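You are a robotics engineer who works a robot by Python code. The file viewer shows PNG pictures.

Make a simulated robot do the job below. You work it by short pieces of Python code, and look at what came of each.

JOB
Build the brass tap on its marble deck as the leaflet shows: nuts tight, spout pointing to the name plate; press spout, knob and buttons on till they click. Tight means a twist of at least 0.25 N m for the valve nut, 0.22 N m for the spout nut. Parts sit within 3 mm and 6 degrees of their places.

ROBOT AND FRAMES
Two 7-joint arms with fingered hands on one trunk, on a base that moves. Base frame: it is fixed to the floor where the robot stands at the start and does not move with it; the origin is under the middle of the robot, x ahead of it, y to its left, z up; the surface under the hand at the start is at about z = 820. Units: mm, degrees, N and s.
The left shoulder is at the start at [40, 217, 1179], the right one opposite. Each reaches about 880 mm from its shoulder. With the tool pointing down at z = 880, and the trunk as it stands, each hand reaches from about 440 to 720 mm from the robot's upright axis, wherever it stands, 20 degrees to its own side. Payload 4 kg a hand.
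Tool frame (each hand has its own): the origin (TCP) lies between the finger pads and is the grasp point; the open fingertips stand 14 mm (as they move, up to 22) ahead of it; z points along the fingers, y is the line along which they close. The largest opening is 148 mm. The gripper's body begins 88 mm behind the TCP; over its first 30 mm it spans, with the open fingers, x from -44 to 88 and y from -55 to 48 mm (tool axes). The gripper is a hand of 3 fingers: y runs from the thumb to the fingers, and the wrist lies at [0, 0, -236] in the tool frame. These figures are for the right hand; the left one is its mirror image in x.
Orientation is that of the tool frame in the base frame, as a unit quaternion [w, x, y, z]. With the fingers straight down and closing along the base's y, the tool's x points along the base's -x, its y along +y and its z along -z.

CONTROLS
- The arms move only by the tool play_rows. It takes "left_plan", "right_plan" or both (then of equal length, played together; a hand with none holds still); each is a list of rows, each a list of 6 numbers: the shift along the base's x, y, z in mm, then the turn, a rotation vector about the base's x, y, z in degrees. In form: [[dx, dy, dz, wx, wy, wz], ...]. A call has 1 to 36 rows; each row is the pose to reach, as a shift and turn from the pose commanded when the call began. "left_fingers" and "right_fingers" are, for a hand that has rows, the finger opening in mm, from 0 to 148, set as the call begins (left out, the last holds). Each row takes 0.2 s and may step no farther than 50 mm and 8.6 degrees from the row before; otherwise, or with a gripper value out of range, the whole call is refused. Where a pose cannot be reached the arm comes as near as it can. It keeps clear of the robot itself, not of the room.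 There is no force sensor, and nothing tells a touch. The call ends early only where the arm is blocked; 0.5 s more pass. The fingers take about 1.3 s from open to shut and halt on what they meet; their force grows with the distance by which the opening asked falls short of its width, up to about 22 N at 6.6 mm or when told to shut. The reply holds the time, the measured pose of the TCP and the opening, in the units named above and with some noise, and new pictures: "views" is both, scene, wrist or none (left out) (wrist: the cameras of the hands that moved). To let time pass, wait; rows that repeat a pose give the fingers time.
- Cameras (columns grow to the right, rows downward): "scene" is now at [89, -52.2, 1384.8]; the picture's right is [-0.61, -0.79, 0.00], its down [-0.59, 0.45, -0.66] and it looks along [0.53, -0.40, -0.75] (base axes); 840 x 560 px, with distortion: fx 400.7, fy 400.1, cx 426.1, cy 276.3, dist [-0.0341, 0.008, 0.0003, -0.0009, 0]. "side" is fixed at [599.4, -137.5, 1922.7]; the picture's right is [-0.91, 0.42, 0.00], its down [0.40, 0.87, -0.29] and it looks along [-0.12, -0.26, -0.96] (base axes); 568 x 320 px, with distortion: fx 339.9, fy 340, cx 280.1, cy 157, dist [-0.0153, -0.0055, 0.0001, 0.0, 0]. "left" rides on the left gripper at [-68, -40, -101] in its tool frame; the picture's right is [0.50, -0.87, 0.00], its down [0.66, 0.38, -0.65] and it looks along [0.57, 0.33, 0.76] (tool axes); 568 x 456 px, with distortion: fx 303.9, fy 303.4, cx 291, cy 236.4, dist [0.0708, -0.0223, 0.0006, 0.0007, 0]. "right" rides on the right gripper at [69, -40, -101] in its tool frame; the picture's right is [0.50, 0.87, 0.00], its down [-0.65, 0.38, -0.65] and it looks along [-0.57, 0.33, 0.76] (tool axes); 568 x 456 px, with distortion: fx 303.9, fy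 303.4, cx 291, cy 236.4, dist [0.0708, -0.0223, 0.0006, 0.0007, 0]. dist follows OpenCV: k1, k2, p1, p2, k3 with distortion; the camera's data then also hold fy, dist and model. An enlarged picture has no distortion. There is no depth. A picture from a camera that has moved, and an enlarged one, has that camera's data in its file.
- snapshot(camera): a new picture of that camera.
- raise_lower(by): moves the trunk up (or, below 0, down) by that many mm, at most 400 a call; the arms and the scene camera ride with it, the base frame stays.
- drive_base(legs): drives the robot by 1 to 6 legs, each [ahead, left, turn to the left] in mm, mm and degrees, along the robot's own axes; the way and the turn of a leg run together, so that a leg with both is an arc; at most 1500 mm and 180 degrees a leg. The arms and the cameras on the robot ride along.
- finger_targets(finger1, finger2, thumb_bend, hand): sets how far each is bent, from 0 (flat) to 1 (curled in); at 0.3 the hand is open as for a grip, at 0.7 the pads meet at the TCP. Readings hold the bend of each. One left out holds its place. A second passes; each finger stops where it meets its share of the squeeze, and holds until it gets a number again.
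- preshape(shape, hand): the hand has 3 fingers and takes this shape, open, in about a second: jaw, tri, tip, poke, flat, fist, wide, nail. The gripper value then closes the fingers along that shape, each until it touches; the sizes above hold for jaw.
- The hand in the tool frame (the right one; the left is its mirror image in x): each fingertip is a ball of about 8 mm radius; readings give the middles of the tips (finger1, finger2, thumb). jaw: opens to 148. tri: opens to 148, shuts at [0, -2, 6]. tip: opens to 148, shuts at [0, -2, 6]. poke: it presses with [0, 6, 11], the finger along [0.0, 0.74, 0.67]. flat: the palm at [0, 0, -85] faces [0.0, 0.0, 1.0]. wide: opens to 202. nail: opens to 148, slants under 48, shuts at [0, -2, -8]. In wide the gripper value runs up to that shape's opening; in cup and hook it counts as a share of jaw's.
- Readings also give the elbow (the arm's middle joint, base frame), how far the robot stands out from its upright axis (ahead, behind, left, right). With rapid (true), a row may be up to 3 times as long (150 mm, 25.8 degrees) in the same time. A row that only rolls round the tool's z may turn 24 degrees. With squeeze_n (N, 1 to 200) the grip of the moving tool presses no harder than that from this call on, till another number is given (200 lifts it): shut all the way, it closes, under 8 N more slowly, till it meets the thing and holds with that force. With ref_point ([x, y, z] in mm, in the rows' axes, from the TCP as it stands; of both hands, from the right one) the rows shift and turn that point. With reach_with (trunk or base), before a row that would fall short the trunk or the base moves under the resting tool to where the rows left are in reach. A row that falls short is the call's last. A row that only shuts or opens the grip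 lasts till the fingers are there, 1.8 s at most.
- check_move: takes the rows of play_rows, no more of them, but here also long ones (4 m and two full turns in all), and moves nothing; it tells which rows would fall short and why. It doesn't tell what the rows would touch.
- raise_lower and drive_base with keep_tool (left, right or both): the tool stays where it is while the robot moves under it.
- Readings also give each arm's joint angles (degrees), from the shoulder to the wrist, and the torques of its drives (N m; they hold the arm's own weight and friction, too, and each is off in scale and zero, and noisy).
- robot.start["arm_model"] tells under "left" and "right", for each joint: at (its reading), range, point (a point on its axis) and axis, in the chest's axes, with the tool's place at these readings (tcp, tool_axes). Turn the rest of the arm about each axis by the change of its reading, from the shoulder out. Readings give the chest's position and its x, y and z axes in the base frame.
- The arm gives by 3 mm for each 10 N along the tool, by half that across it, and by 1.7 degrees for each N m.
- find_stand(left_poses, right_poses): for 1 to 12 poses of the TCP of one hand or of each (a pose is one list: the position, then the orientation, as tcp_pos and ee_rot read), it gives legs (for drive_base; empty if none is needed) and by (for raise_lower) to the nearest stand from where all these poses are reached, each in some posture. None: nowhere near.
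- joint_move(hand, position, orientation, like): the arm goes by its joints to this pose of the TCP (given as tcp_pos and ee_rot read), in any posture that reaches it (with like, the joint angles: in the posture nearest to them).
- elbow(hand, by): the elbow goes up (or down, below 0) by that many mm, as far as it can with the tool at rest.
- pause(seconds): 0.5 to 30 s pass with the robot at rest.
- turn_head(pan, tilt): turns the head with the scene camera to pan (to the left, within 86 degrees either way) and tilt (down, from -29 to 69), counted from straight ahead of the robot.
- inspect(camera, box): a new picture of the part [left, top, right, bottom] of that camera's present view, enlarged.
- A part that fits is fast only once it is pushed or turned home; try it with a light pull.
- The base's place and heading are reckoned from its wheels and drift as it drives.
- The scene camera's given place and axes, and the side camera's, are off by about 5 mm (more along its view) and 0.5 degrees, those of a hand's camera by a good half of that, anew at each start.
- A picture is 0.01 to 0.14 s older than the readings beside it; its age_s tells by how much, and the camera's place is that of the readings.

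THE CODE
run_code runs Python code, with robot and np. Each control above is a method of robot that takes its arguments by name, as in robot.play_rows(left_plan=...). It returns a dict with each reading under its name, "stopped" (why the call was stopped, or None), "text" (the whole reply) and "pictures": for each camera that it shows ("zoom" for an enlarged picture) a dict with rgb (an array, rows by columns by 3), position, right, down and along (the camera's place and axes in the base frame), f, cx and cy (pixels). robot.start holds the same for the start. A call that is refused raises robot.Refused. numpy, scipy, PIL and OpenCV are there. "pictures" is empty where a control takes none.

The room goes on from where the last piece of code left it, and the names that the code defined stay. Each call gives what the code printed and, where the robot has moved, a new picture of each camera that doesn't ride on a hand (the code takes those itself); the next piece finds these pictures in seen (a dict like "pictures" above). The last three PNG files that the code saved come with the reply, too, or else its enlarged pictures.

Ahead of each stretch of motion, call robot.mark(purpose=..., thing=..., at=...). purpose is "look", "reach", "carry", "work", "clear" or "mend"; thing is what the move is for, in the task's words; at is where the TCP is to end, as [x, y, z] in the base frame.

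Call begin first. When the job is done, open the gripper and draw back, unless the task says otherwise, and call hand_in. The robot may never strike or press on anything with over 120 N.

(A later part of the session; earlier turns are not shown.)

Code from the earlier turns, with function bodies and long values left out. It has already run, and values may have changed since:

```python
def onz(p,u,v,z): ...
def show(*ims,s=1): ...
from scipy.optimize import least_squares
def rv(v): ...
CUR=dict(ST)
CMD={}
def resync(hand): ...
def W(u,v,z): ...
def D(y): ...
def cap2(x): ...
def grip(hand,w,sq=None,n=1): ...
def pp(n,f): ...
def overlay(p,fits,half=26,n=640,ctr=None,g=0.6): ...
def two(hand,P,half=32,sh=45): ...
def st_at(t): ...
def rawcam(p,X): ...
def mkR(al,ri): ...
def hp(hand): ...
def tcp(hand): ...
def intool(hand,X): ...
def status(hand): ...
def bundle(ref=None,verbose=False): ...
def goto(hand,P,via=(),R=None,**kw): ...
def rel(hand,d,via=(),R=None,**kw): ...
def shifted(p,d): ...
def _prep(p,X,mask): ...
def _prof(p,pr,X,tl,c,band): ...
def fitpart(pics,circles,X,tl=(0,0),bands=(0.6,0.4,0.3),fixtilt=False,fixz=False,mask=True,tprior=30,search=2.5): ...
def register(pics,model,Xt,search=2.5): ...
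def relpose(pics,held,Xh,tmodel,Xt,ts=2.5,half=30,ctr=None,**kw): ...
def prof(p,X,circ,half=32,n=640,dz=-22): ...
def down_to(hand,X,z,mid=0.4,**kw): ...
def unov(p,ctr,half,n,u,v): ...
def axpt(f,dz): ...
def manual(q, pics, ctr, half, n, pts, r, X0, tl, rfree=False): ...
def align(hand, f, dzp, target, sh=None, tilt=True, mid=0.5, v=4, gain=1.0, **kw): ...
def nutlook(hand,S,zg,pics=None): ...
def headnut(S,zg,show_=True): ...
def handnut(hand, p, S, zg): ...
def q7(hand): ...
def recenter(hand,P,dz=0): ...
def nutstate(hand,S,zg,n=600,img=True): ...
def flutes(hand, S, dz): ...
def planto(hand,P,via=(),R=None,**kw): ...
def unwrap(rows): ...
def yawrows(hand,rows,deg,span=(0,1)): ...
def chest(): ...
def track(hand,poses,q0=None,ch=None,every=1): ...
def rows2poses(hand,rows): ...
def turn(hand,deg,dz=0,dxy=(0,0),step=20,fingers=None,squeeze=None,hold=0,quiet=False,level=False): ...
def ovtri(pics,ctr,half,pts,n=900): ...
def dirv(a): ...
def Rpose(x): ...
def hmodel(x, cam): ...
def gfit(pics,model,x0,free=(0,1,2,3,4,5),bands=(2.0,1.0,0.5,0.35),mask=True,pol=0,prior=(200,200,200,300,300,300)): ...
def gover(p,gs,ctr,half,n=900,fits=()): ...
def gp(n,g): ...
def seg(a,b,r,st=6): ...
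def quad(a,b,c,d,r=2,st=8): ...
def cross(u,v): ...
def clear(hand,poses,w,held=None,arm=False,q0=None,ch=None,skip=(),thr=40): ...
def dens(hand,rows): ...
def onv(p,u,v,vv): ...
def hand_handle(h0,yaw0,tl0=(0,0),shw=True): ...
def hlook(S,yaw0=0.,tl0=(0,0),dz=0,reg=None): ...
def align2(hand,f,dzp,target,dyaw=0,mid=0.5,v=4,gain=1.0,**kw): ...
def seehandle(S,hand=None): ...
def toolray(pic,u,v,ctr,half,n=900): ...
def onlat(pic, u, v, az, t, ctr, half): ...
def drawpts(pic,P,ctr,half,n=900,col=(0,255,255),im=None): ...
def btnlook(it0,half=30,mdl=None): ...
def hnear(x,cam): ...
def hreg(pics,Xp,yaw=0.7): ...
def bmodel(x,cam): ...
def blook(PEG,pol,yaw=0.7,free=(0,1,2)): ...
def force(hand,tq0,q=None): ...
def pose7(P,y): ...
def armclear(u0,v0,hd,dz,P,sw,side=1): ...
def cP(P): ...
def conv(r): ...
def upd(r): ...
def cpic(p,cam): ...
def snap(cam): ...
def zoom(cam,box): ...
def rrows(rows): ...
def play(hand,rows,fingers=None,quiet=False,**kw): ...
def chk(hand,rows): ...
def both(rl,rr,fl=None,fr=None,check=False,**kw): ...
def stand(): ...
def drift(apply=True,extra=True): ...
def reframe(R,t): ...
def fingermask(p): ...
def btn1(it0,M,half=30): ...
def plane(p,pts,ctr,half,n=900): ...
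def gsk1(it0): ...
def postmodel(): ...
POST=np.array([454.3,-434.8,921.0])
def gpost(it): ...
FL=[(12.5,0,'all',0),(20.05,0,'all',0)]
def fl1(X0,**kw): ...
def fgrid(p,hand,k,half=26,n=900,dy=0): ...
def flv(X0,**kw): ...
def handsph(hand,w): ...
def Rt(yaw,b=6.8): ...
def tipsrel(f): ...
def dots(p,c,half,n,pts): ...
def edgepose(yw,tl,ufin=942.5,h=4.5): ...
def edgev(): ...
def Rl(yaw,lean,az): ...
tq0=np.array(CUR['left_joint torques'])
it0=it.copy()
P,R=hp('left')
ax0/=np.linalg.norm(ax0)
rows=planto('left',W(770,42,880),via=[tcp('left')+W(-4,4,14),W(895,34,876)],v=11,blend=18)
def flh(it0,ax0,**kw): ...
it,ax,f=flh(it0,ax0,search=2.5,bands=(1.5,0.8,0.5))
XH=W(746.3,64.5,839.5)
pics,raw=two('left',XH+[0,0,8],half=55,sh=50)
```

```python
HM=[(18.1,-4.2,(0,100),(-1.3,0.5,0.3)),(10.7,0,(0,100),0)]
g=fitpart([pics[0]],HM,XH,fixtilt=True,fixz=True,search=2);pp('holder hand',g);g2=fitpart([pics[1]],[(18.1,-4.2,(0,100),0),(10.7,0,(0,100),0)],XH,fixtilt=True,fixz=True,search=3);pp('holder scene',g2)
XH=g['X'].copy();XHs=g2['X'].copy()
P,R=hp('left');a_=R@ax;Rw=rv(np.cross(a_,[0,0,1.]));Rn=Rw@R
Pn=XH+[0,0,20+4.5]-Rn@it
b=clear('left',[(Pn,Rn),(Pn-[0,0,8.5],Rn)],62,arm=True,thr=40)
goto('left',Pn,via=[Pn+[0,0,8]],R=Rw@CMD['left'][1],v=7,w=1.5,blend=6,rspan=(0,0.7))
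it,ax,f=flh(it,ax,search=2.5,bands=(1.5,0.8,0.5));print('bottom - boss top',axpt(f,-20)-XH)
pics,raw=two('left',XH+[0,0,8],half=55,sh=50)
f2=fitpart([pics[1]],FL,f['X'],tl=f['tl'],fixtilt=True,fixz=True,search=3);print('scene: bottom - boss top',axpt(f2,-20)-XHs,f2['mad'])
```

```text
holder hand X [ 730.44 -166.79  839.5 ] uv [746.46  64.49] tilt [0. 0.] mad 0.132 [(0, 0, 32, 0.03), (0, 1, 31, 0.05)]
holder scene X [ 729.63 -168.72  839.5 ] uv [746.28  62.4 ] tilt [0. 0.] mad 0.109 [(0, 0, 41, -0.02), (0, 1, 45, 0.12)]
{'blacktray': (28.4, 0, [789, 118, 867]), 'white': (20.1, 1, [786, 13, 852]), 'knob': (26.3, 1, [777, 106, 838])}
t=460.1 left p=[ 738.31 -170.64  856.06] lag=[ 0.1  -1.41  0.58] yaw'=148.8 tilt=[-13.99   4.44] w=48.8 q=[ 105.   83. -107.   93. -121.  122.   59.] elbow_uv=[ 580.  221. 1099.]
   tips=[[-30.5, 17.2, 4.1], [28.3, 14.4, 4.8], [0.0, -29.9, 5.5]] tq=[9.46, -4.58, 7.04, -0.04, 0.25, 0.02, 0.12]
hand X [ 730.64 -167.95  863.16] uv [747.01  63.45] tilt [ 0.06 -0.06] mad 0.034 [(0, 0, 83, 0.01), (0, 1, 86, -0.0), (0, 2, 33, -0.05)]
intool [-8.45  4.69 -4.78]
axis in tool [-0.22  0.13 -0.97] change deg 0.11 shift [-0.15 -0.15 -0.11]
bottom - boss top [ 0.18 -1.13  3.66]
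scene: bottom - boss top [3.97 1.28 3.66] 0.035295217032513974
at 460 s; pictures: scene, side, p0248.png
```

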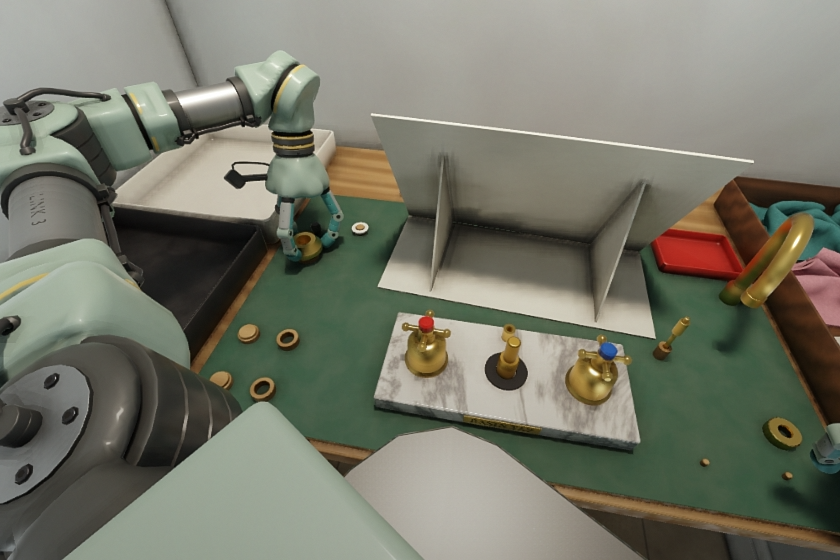

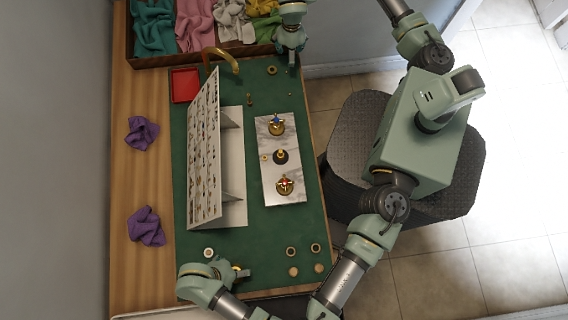

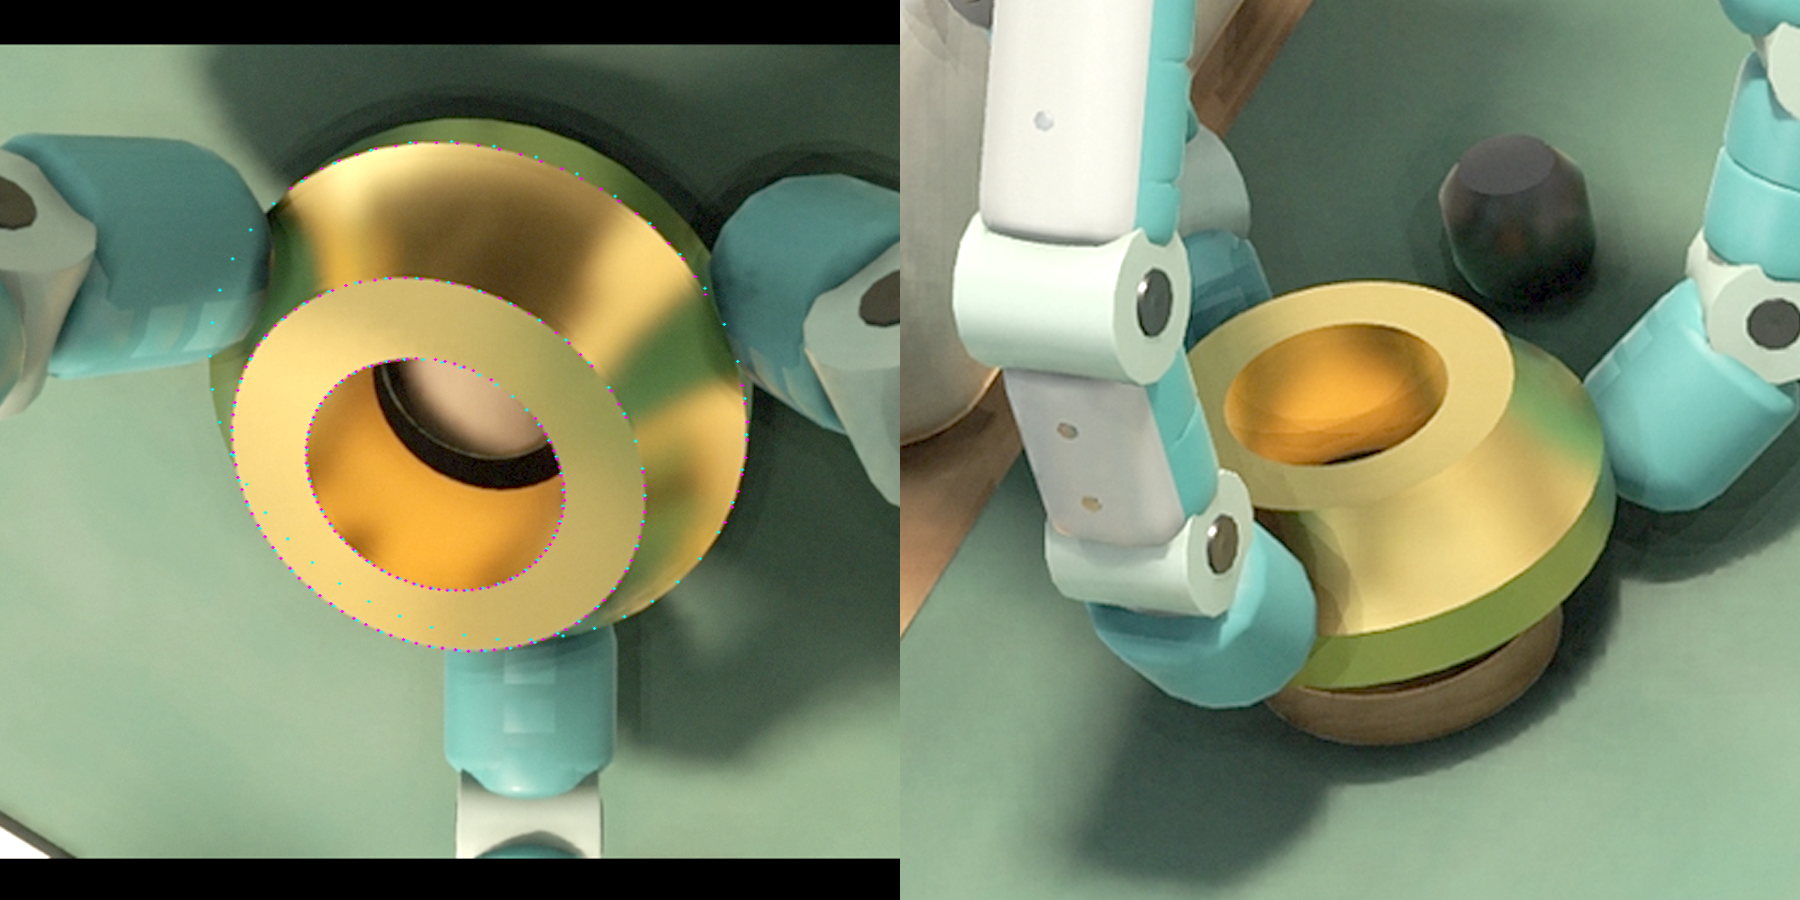

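```python
f=fitpart([pics[0]],FL+[(28.1,-12.5,(0,80),(-1.3,0.5,0.3))],f['X'],tl=f['tl'],search=0)
g=fitpart([pics[0]],[(10.7,0,(200,40),0)],XH,fixtilt=True,fixz=True,search=1.5);pp('boss',g)
g2=fitpart([pics[1]],[(18.1,-13,(0,50),0)],XHs,fixtilt=True,fixz=True,search=2.5);pp('base scene',g2)
dh=axpt(f,-20)-g['X'];ds=axpt(f2,-20)-XHs;print(dh,ds)
rh=f['X']-pics[0]['position'];rs=f['X']-pics[1]['position'];rh/=rh[2];rs/=rs[2]
e=np.linalg.lstsq((rh-rs)[:2,None],(ds-dh)[:2],rcond=None)[0][0];print('dz',e,dh+rh*e,ds+rs*e)
show(np.hstack([overlay(pics[0],[dict(f,circles=[(12.5,0),(12.5,-20)]),g],ctr=XH+[0,0,10],half=22,n=900),overlay(pics[1],[dict(f2,circles=[(12.5,0),(28.1,-20)]),g2],ctr=XH+[0,0,5],half=35,n=900)]))
```

```text
boss X [ 732.36 -166.83  839.5 ] uv [748.3   65.04] tilt [0. 0.] mad 0.104 [(0, 0, 14, -0.0)]
base scene X [ 731.34 -167.94  839.5 ] uv [747.67  63.67] tilt [0. 0.] mad 0.086 [(0, 0, 25, -0.01)]
[-1.77 -1.08  3.64] [3.97 1.28 3.66]
dz 3.5749627403902293 [-1.11  1.37  7.22] [-0.28  0.21  7.23]
at 460 s; pictures: p0249.png
```

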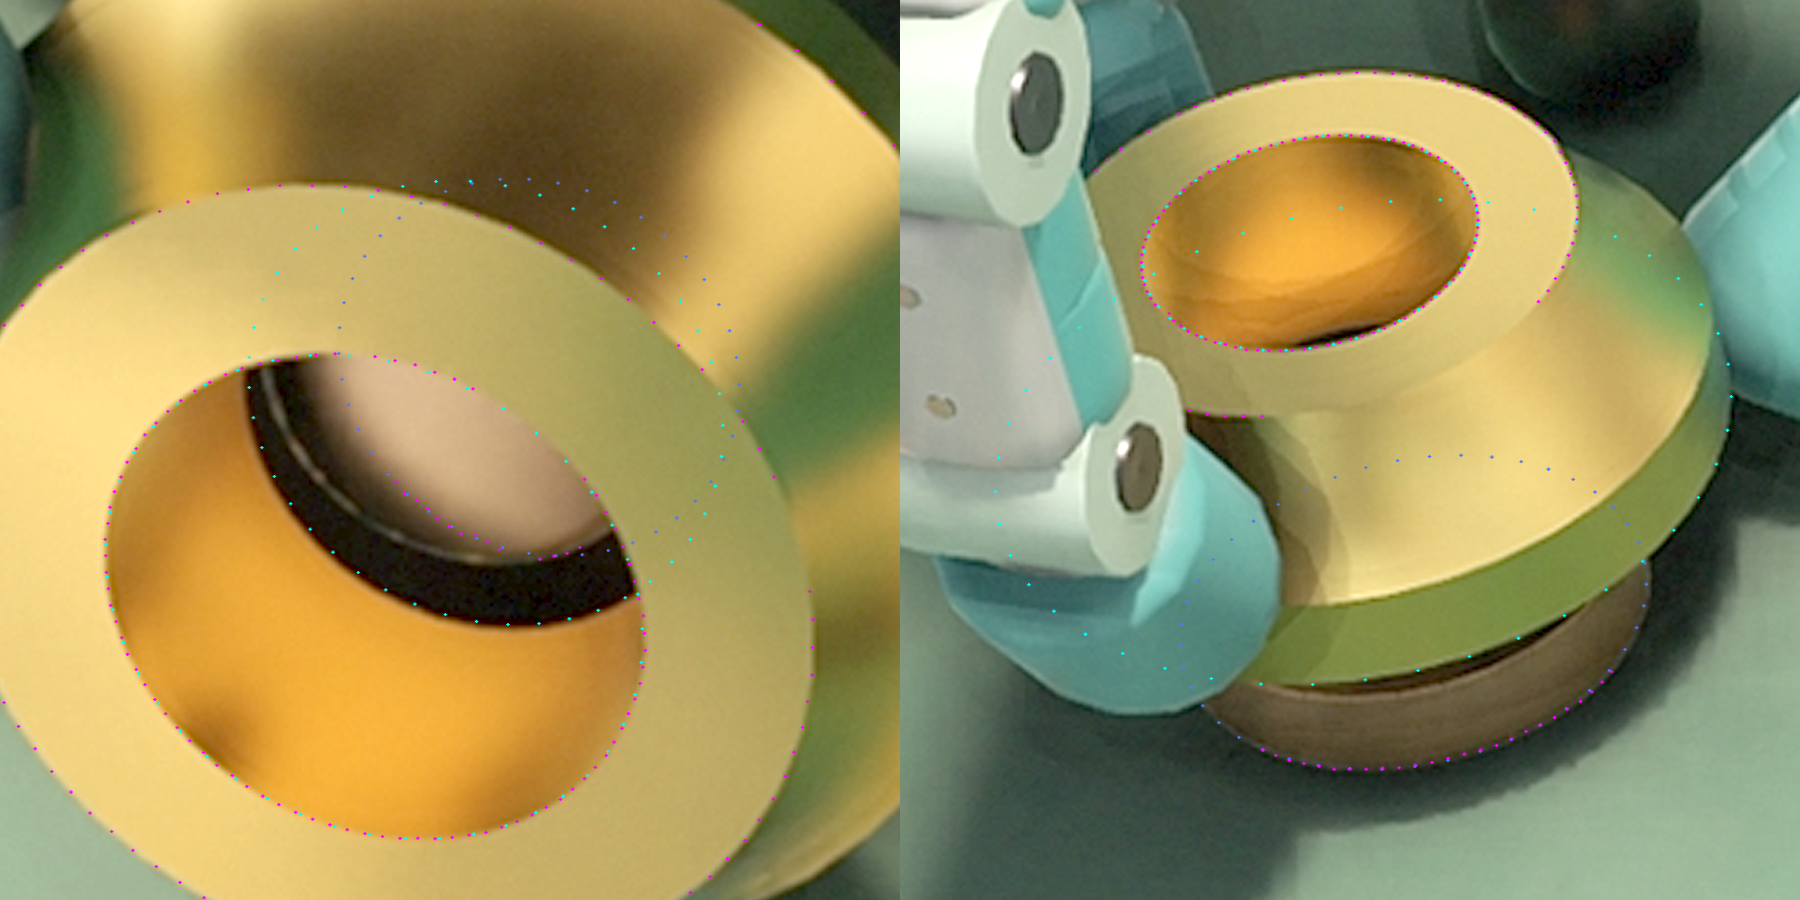

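```python
pp_=[(262,372),(280,425),(320,478),(380,530),(450,558),(520,563),(580,552),(618,530)]
Q=np.array([onz(pics[0],*unov(pics[0],XH+[0,0,10],22,900,*q),839.2) for q in pp_])
for rr in (None,11.3):
    s=least_squares(lambda x:np.linalg.norm(Q[:,:2]-x[:2],axis=1)-(x[2] if rr is None else rr),np.r_[XH[:2],11]);print(s.x,s.fun.round(2))
dh=axpt(f,-20)-np.r_[s.x[:2],839.5]
for ds in (axpt(f2,-20)-XHs,axpt(f2,-20)-g2['X']):
    e=np.linalg.lstsq((rh-rs)[:2,None],(ds-dh)[:2],rcond=None)[0][0];print('dz',e,dh+rh*e,ds+rs*e)
```

```text
[ 729.04 -167.55   11.85] [ 0.01  0.06 -0.13  0.04  0.04 -0.03  0.07 -0.06]
[ 728.95 -168.24   11.  ] [ 0.26  0.15 -0.18 -0.09 -0.09 -0.07  0.18  0.18]
dz 1.448557604017403 [1.91 1.33 5.09] [2.25 0.85 5.11]
dz 0.35344897018192617 [1.7  0.58 4.  ] [1.84 0.39 4.01]
at 460 s; pictures: none, as the robot has not moved
```

```python
tq0=np.array(CUR['left_joint torques'])
play('left',[[-1.2,-0.5,-0.6,0,0,0],[-1.9,-0.8,-1.8,0,0,0],[-1.9,-0.8,-3.6,0,0,0],[-1.9,-0.8,-5.6,0,0,0],[-1.9,-0.8,-7.6,0,0,0],[-1.9,-0.8,-9.2,0,0,0]])
print('F',force('left',tq0))
it,ax,f=flh(it,ax,search=2.5,bands=(1.5,0.8,0.5))
```

```text
t=461.6 left p=[ 736.58 -171.59  849.28] lag=[-1.2  -2.3   2.18] yaw'=148.8 tilt=[-13.89   4.41] w=48.8 q=[ 103.   83. -107.   94. -120.  120.   60.] elbow_uv=[ 578.  224. 1094.]
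   tips=[[-30.5, 17.2, 4.1], [27.3, 15.9, 4.6], [0.2, -29.8, 5.5]] tq=[8.99, -4.24, 6.98, -0.16, 0.23, -0.02, 0.07]
F [-0.01  0.    0.59]
hand X [ 728.69 -168.9   856.42] uv [745.44  61.94] tilt [-0.12  0.02] mad 0.036 [(0, 0, 82, 0.04), (0, 1, 87, -0.0), (0, 2, 34, -0.05)]
intool [-8.59  4.87 -4.78]
axis in tool [-0.22  0.13 -0.97] change deg 0.08 shift [-0.14  0.18 -0.  ]
at 462 s; pictures: scene, side, p0250.png
```

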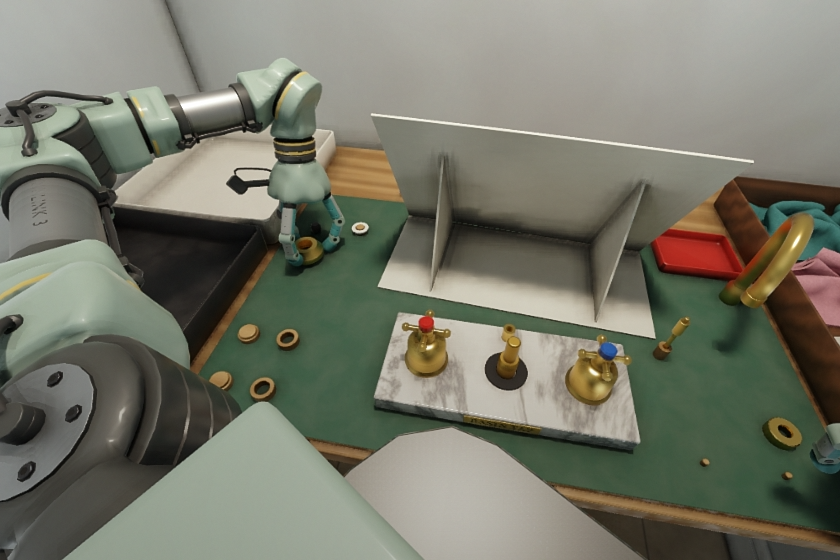

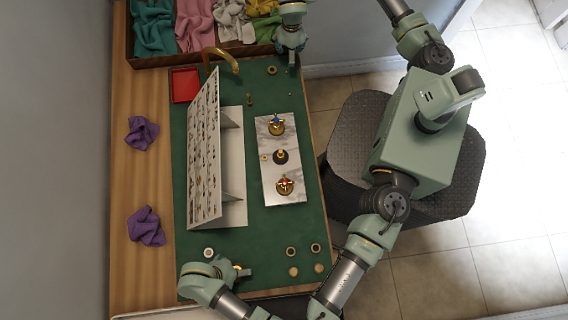

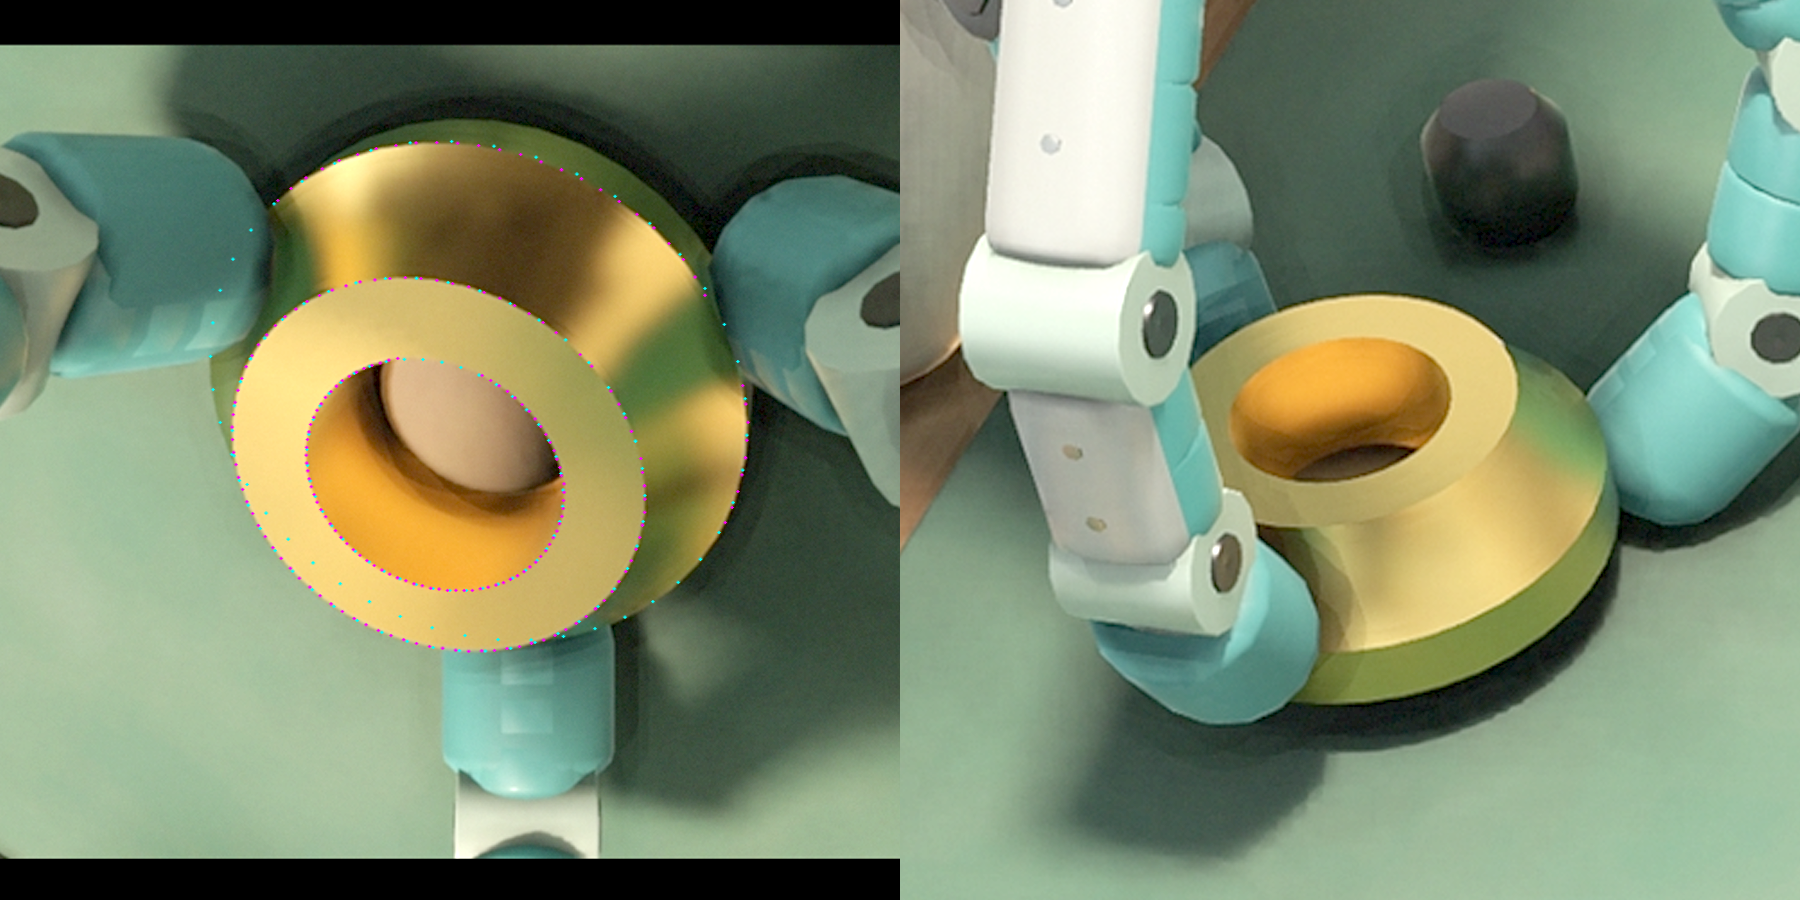

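```python
play('left',[[0,0,-0.8,0,0,0],[0,0,-1.4,0,0,0]],quiet=True)
grip('left',76)
XF=f['X']-[0,0,1.0]
goto('left',[XF[0],XF[1],864],R=D(150),v=5,w=3.5)
r=upd(robot.drive_base(legs=[[0,0,20]],keep_tool='both'));print(r['stopped']);resync('left');resync('right');stand()
upd(robot.turn_head(pan=8,tilt=52))
Rd,td=drift();print(Rd[1,0],td)
```

```text
t=463.9 left p=[ 734.48 -171.09  847.81] lag=[-1.3  -1.9   3.98] yaw'=149.0 tilt=[-13.69   4.5 ] w=65.0 q=[ 103.   83. -107.   94. -120.  120.   60.] elbow_uv=[ 580.  225. 1094.]
   tips=[[-31.1, 18.5, 4.7], [30.6, 17.9, 4.0], [0.2, -41.2, 5.3]] tq=[7.87, -4.28, 5.64, 0.34, 0.07, -0.52, 0.08]
t=465.9 left p=[ 729.81 -169.35  861.96] lag=[-0.58 -2.57  0.49] yaw'=150.1 tilt=[0.05 0.04] w=76.7 q=[ 105.   91. -102.  110. -126.  113.   72.] elbow_uv=[ 540.  256. 1087.]
   tips=[[-39.4, 23.5, 6.1], [40.7, 22.7, 5.5], [-1.1, -45.6, 6.0]] tq=[6.73, -3.66, 6.5, 0.11, -0.01, -0.3, -0.01]
None
stand [ 191.4 -214.6] -10.2 chest z 1089 L [745.  64. 862.] R [ 485. -624.  912.]
[1.6  0.44 0.  ] 0.13
[0.76 0.1  0.  ] 0.12
snut [0.24 0.41 0.  ] 0.05
white [ 0.11 -0.36  0.  ] 0.01
turn 0.07 res [[0.8, 0.3], [0.2, -0.1], [-0.1, 0.1], [-0.8, -0.2]]
0.001171832046900246 [-1.23 -0.74  0.  ]
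at 471 s; pictures: scene, side, p0251.png
```

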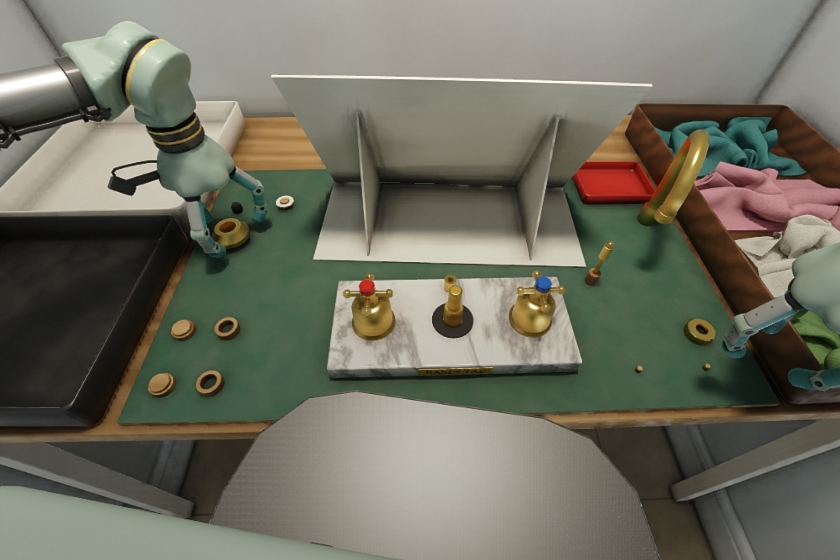

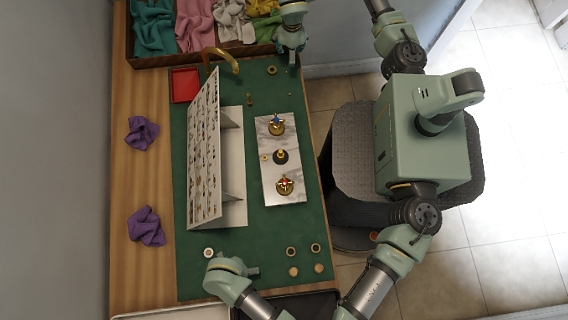

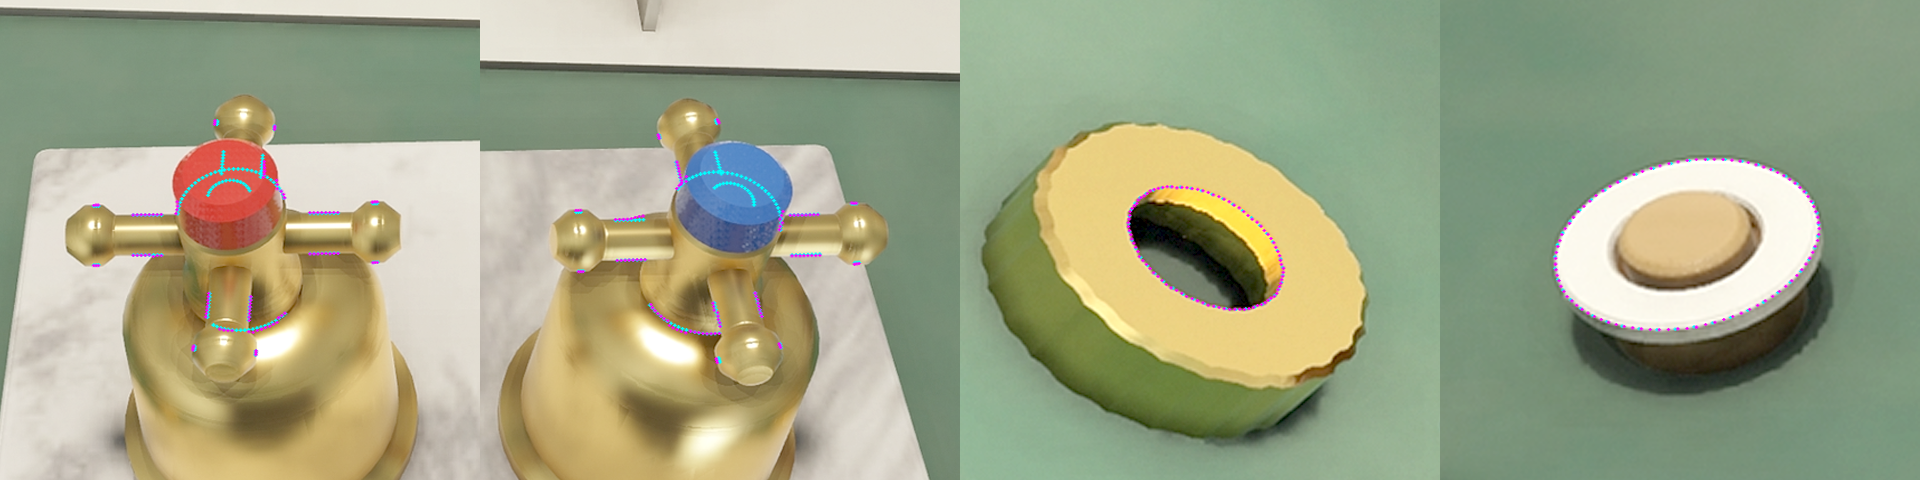

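```python
reframe(Rd,td)
it,f,a=fl1(XF,search=4);XF=f['X'].copy()
robot.mark(purpose='reach',thing='brass flange',at=[float(XF[0]),float(XF[1]),float(XF[2]-8.7)])
tq0=np.array(CUR['left_joint torques'])
down_to('left',XF,XF[2]-8.7,mid=0.4,v=5,fingers=66)
print('F',force('left',tq0));it,f,a=fl1(XF,search=2.5);tipsrel(f)
if np.linalg.norm(it[:2])<2 and -10<it[2]<-7:
    play('left',np.zeros((3,6)),0,squeeze_n=14)
    it,f=flv(f['X']);tipsrel(f)
```

```text
stand [ 190.7 -215.4] -10.1 chest z 1089 L [745.  64. 862.] R [ 485. -625.  912.]
hand X [ 729.65 -166.17  854.78] uv [745.52  64.84] tilt [-0.26 -0.13] mad 0.039 [(0, 0, 89, 0.0), (0, 1, 86, -0.0), (0, 2, 38, -0.04)]
intool [-0.31 -1.24  7.89]
shift [  0.67   1.06 -16.59]
t=472.7 left p=[ 728.6  -164.88  847.02] lag=[-1.57  1.44 -0.71] yaw'=150.2 tilt=[-0.18 -0.06] w=65.6 q=[  98.   59. -104.   96. -117.  100.   75.] elbow_uv=[ 526.  247. 1114.]
   tips=[[-34.7, 20.6, 6.2], [34.4, 20.3, 6.1], [0.2, -40.7, 6.7]] tq=[14.68, -2.0, 6.79, -0.25, -0.07, -0.28, 0.13]
F [-0.18  0.28  1.13]
hand X [ 728.33 -166.44  855.95] uv [744.34  64.17] tilt [-0.27 -0.13] mad 0.041 [(0, 0, 90, 0.04), (0, 1, 87, -0.0), (0, 2, 36, -0.08)]
intool [ 0.96  1.28 -8.92]
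tip R [40.6 38.5 41.9] az [179. -59.  61.] height over foot bottom [5.  5.  4.3]
t=473.9 left p=[ 729.14 -164.22  845.03] lag=[-1.27  1.34 -1.11] yaw'=150.2 tilt=[-0.27 -0.08] w=49.6 q=[  98.   59. -104.   96. -117.  100.   75.] elbow_uv=[ 526.  247. 1112.]
   tips=[[-26.9, 16.3, 5.4], [30.8, 18.8, 5.1], [0.0, -30.6, 5.3]] tq=[15.45, -1.69, 7.26, 0.01, -0.06, -0.31, 0.09]
hand X [ 728.62 -165.6   854.52] uv [744.36  65.07] tilt [-0.17 -0.05] mad 0.037 [(0, 0, 90, 0.03), (0, 1, 88, -0.0), (0, 2, 30, -0.13)]
intool [ 0.64  1.35 -9.49]
tip R [31.4 34.8 31.9] az [179. -60.  61.] height over foot bottom [5.2 5.4 5.1]
at 474 s; pictures: scene, side, p0252.png
```

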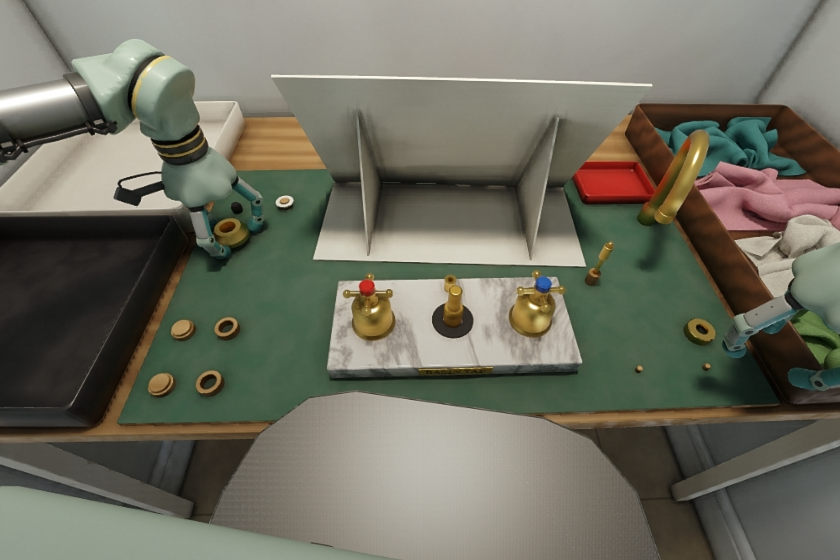

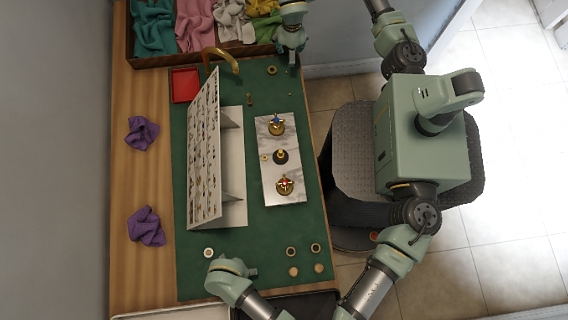

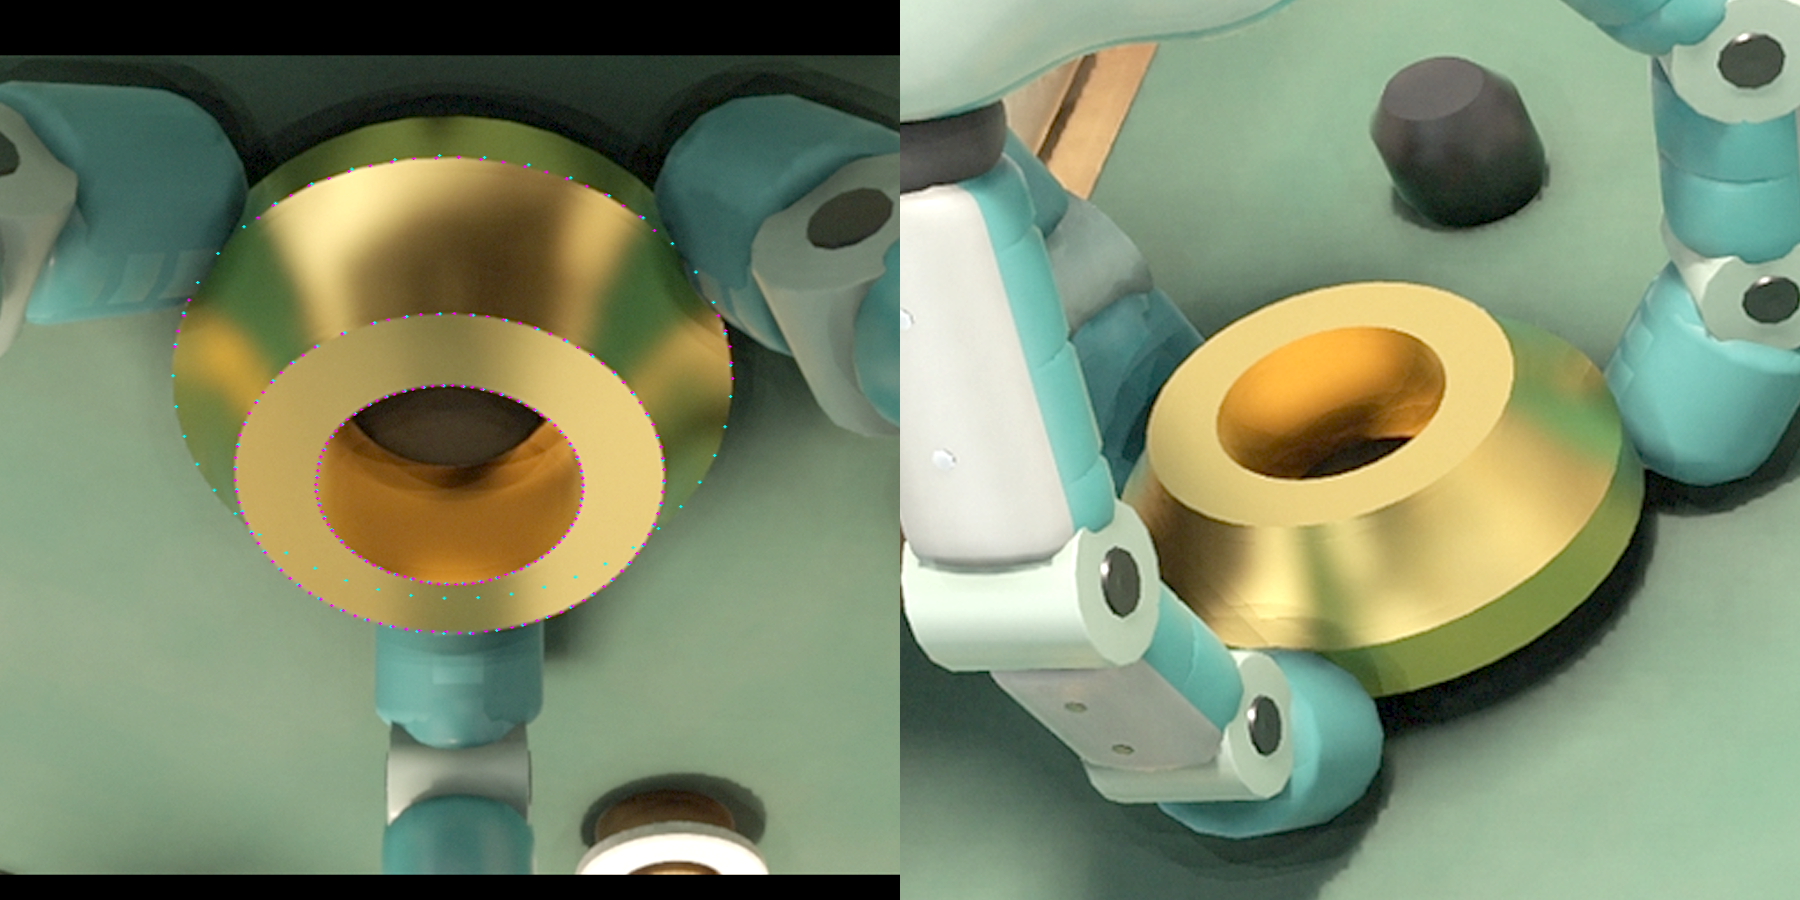

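```python
robot.mark(purpose='carry',thing='brass flange',at=[float(POST[0]),float(POST[1]),874.])
P,R=hp('left');ax=R.T@np.r_[np.tan(np.radians(f['tl'])),1];ax/=np.linalg.norm(ax);it_=it.copy()
play('left',[[0,0,z,0,0,0] for z in (1.5,4,8,13,19)])
it,ax,f=flh(it,ax)
if np.linalg.norm(it-it_)<2:
    Rg=D(150);tgt=POST+[0,0,25.5]-Rg@it
    rows=planto('left',tgt,via=[W(700,62,900),W(600,50,945),W(556,-60,966),W(560,-245,966)],R=Rg,v=22,blend=45,rspan=(0.15,0.9))
    b=clear('left',rows2poses('left',rows),50,arm=True,thr=40)
    play('left',rows)
    it,ax,f=flh(it,ax)
```

```text
t=475.4 left p=[ 729.31 -164.52  864.8 ] lag=[ 0.53  2.24 -1.31] yaw'=150.2 tilt=[-0.26 -0.13] w=49.2 q=[ 101.   59. -103.   96. -117.  103.   74.] elbow_uv=[ 526.  247. 1125.]
   tips=[[-26.9, 16.3, 5.4], [30.8, 18.8, 5.1], [0.0, -30.6, 5.3]] tq=[16.22, -2.82, 7.25, -0.53, -0.05, -0.19, 0.03]
hand X [ 728.87 -165.98  874.2 ] uv [744.72  64.77] tilt [-0.1  -0.25] mad 0.038 [(0, 0, 90, 0.04), (0, 1, 88, -0.0), (0, 2, 27, -0.13)]
intool [ 0.77  1.35 -9.39]
axis in tool [ 0.    0.01 -1.  ] change deg 0.27 shift [ 0.13 -0.    0.1 ]
{'blacktray': (24.5, 0, [764, 113, 879]), 'valveL': (15.8, 16, [577, -169, 956]), 'post': (15.5, 22, [582, -293, 940]), 'valveR': (34.7, 24, [586, -309, 932])}
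t=481.6 left p=[ 453.38 -434.41  937.25] lag=[-0.33  1.26 -1.07] yaw'=149.9 tilt=[-0.03 -0.12] w=49.3 q=[ 103.   16.  -89.  115. -111.  108.  134.] elbow_uv=[ 624.    1. 1172.]
   tips=[[-27.0, 14.8, 4.6], [32.2, 16.4, 5.5], [-0.2, -31.4, 5.9]] tq=[17.93, 0.77, 7.02, -0.88, -0.02, -0.23, 0.06]
hand X [ 453.59 -436.01  946.34] uv [ 565.16 -276.48] tilt [0.14 0.22] mad 0.085 [(0, 0, 76, 0.09), (0, 1, 79, -0.04), (0, 2, 12, -0.12)]
intool [ 1.34  0.94 -9.09]
axis in tool [ 0. -0. -1.] change deg 0.68 shift [ 0.57 -0.41  0.3 ]
at 482 s; pictures: scene, side, p0253.png, p0254.png
```

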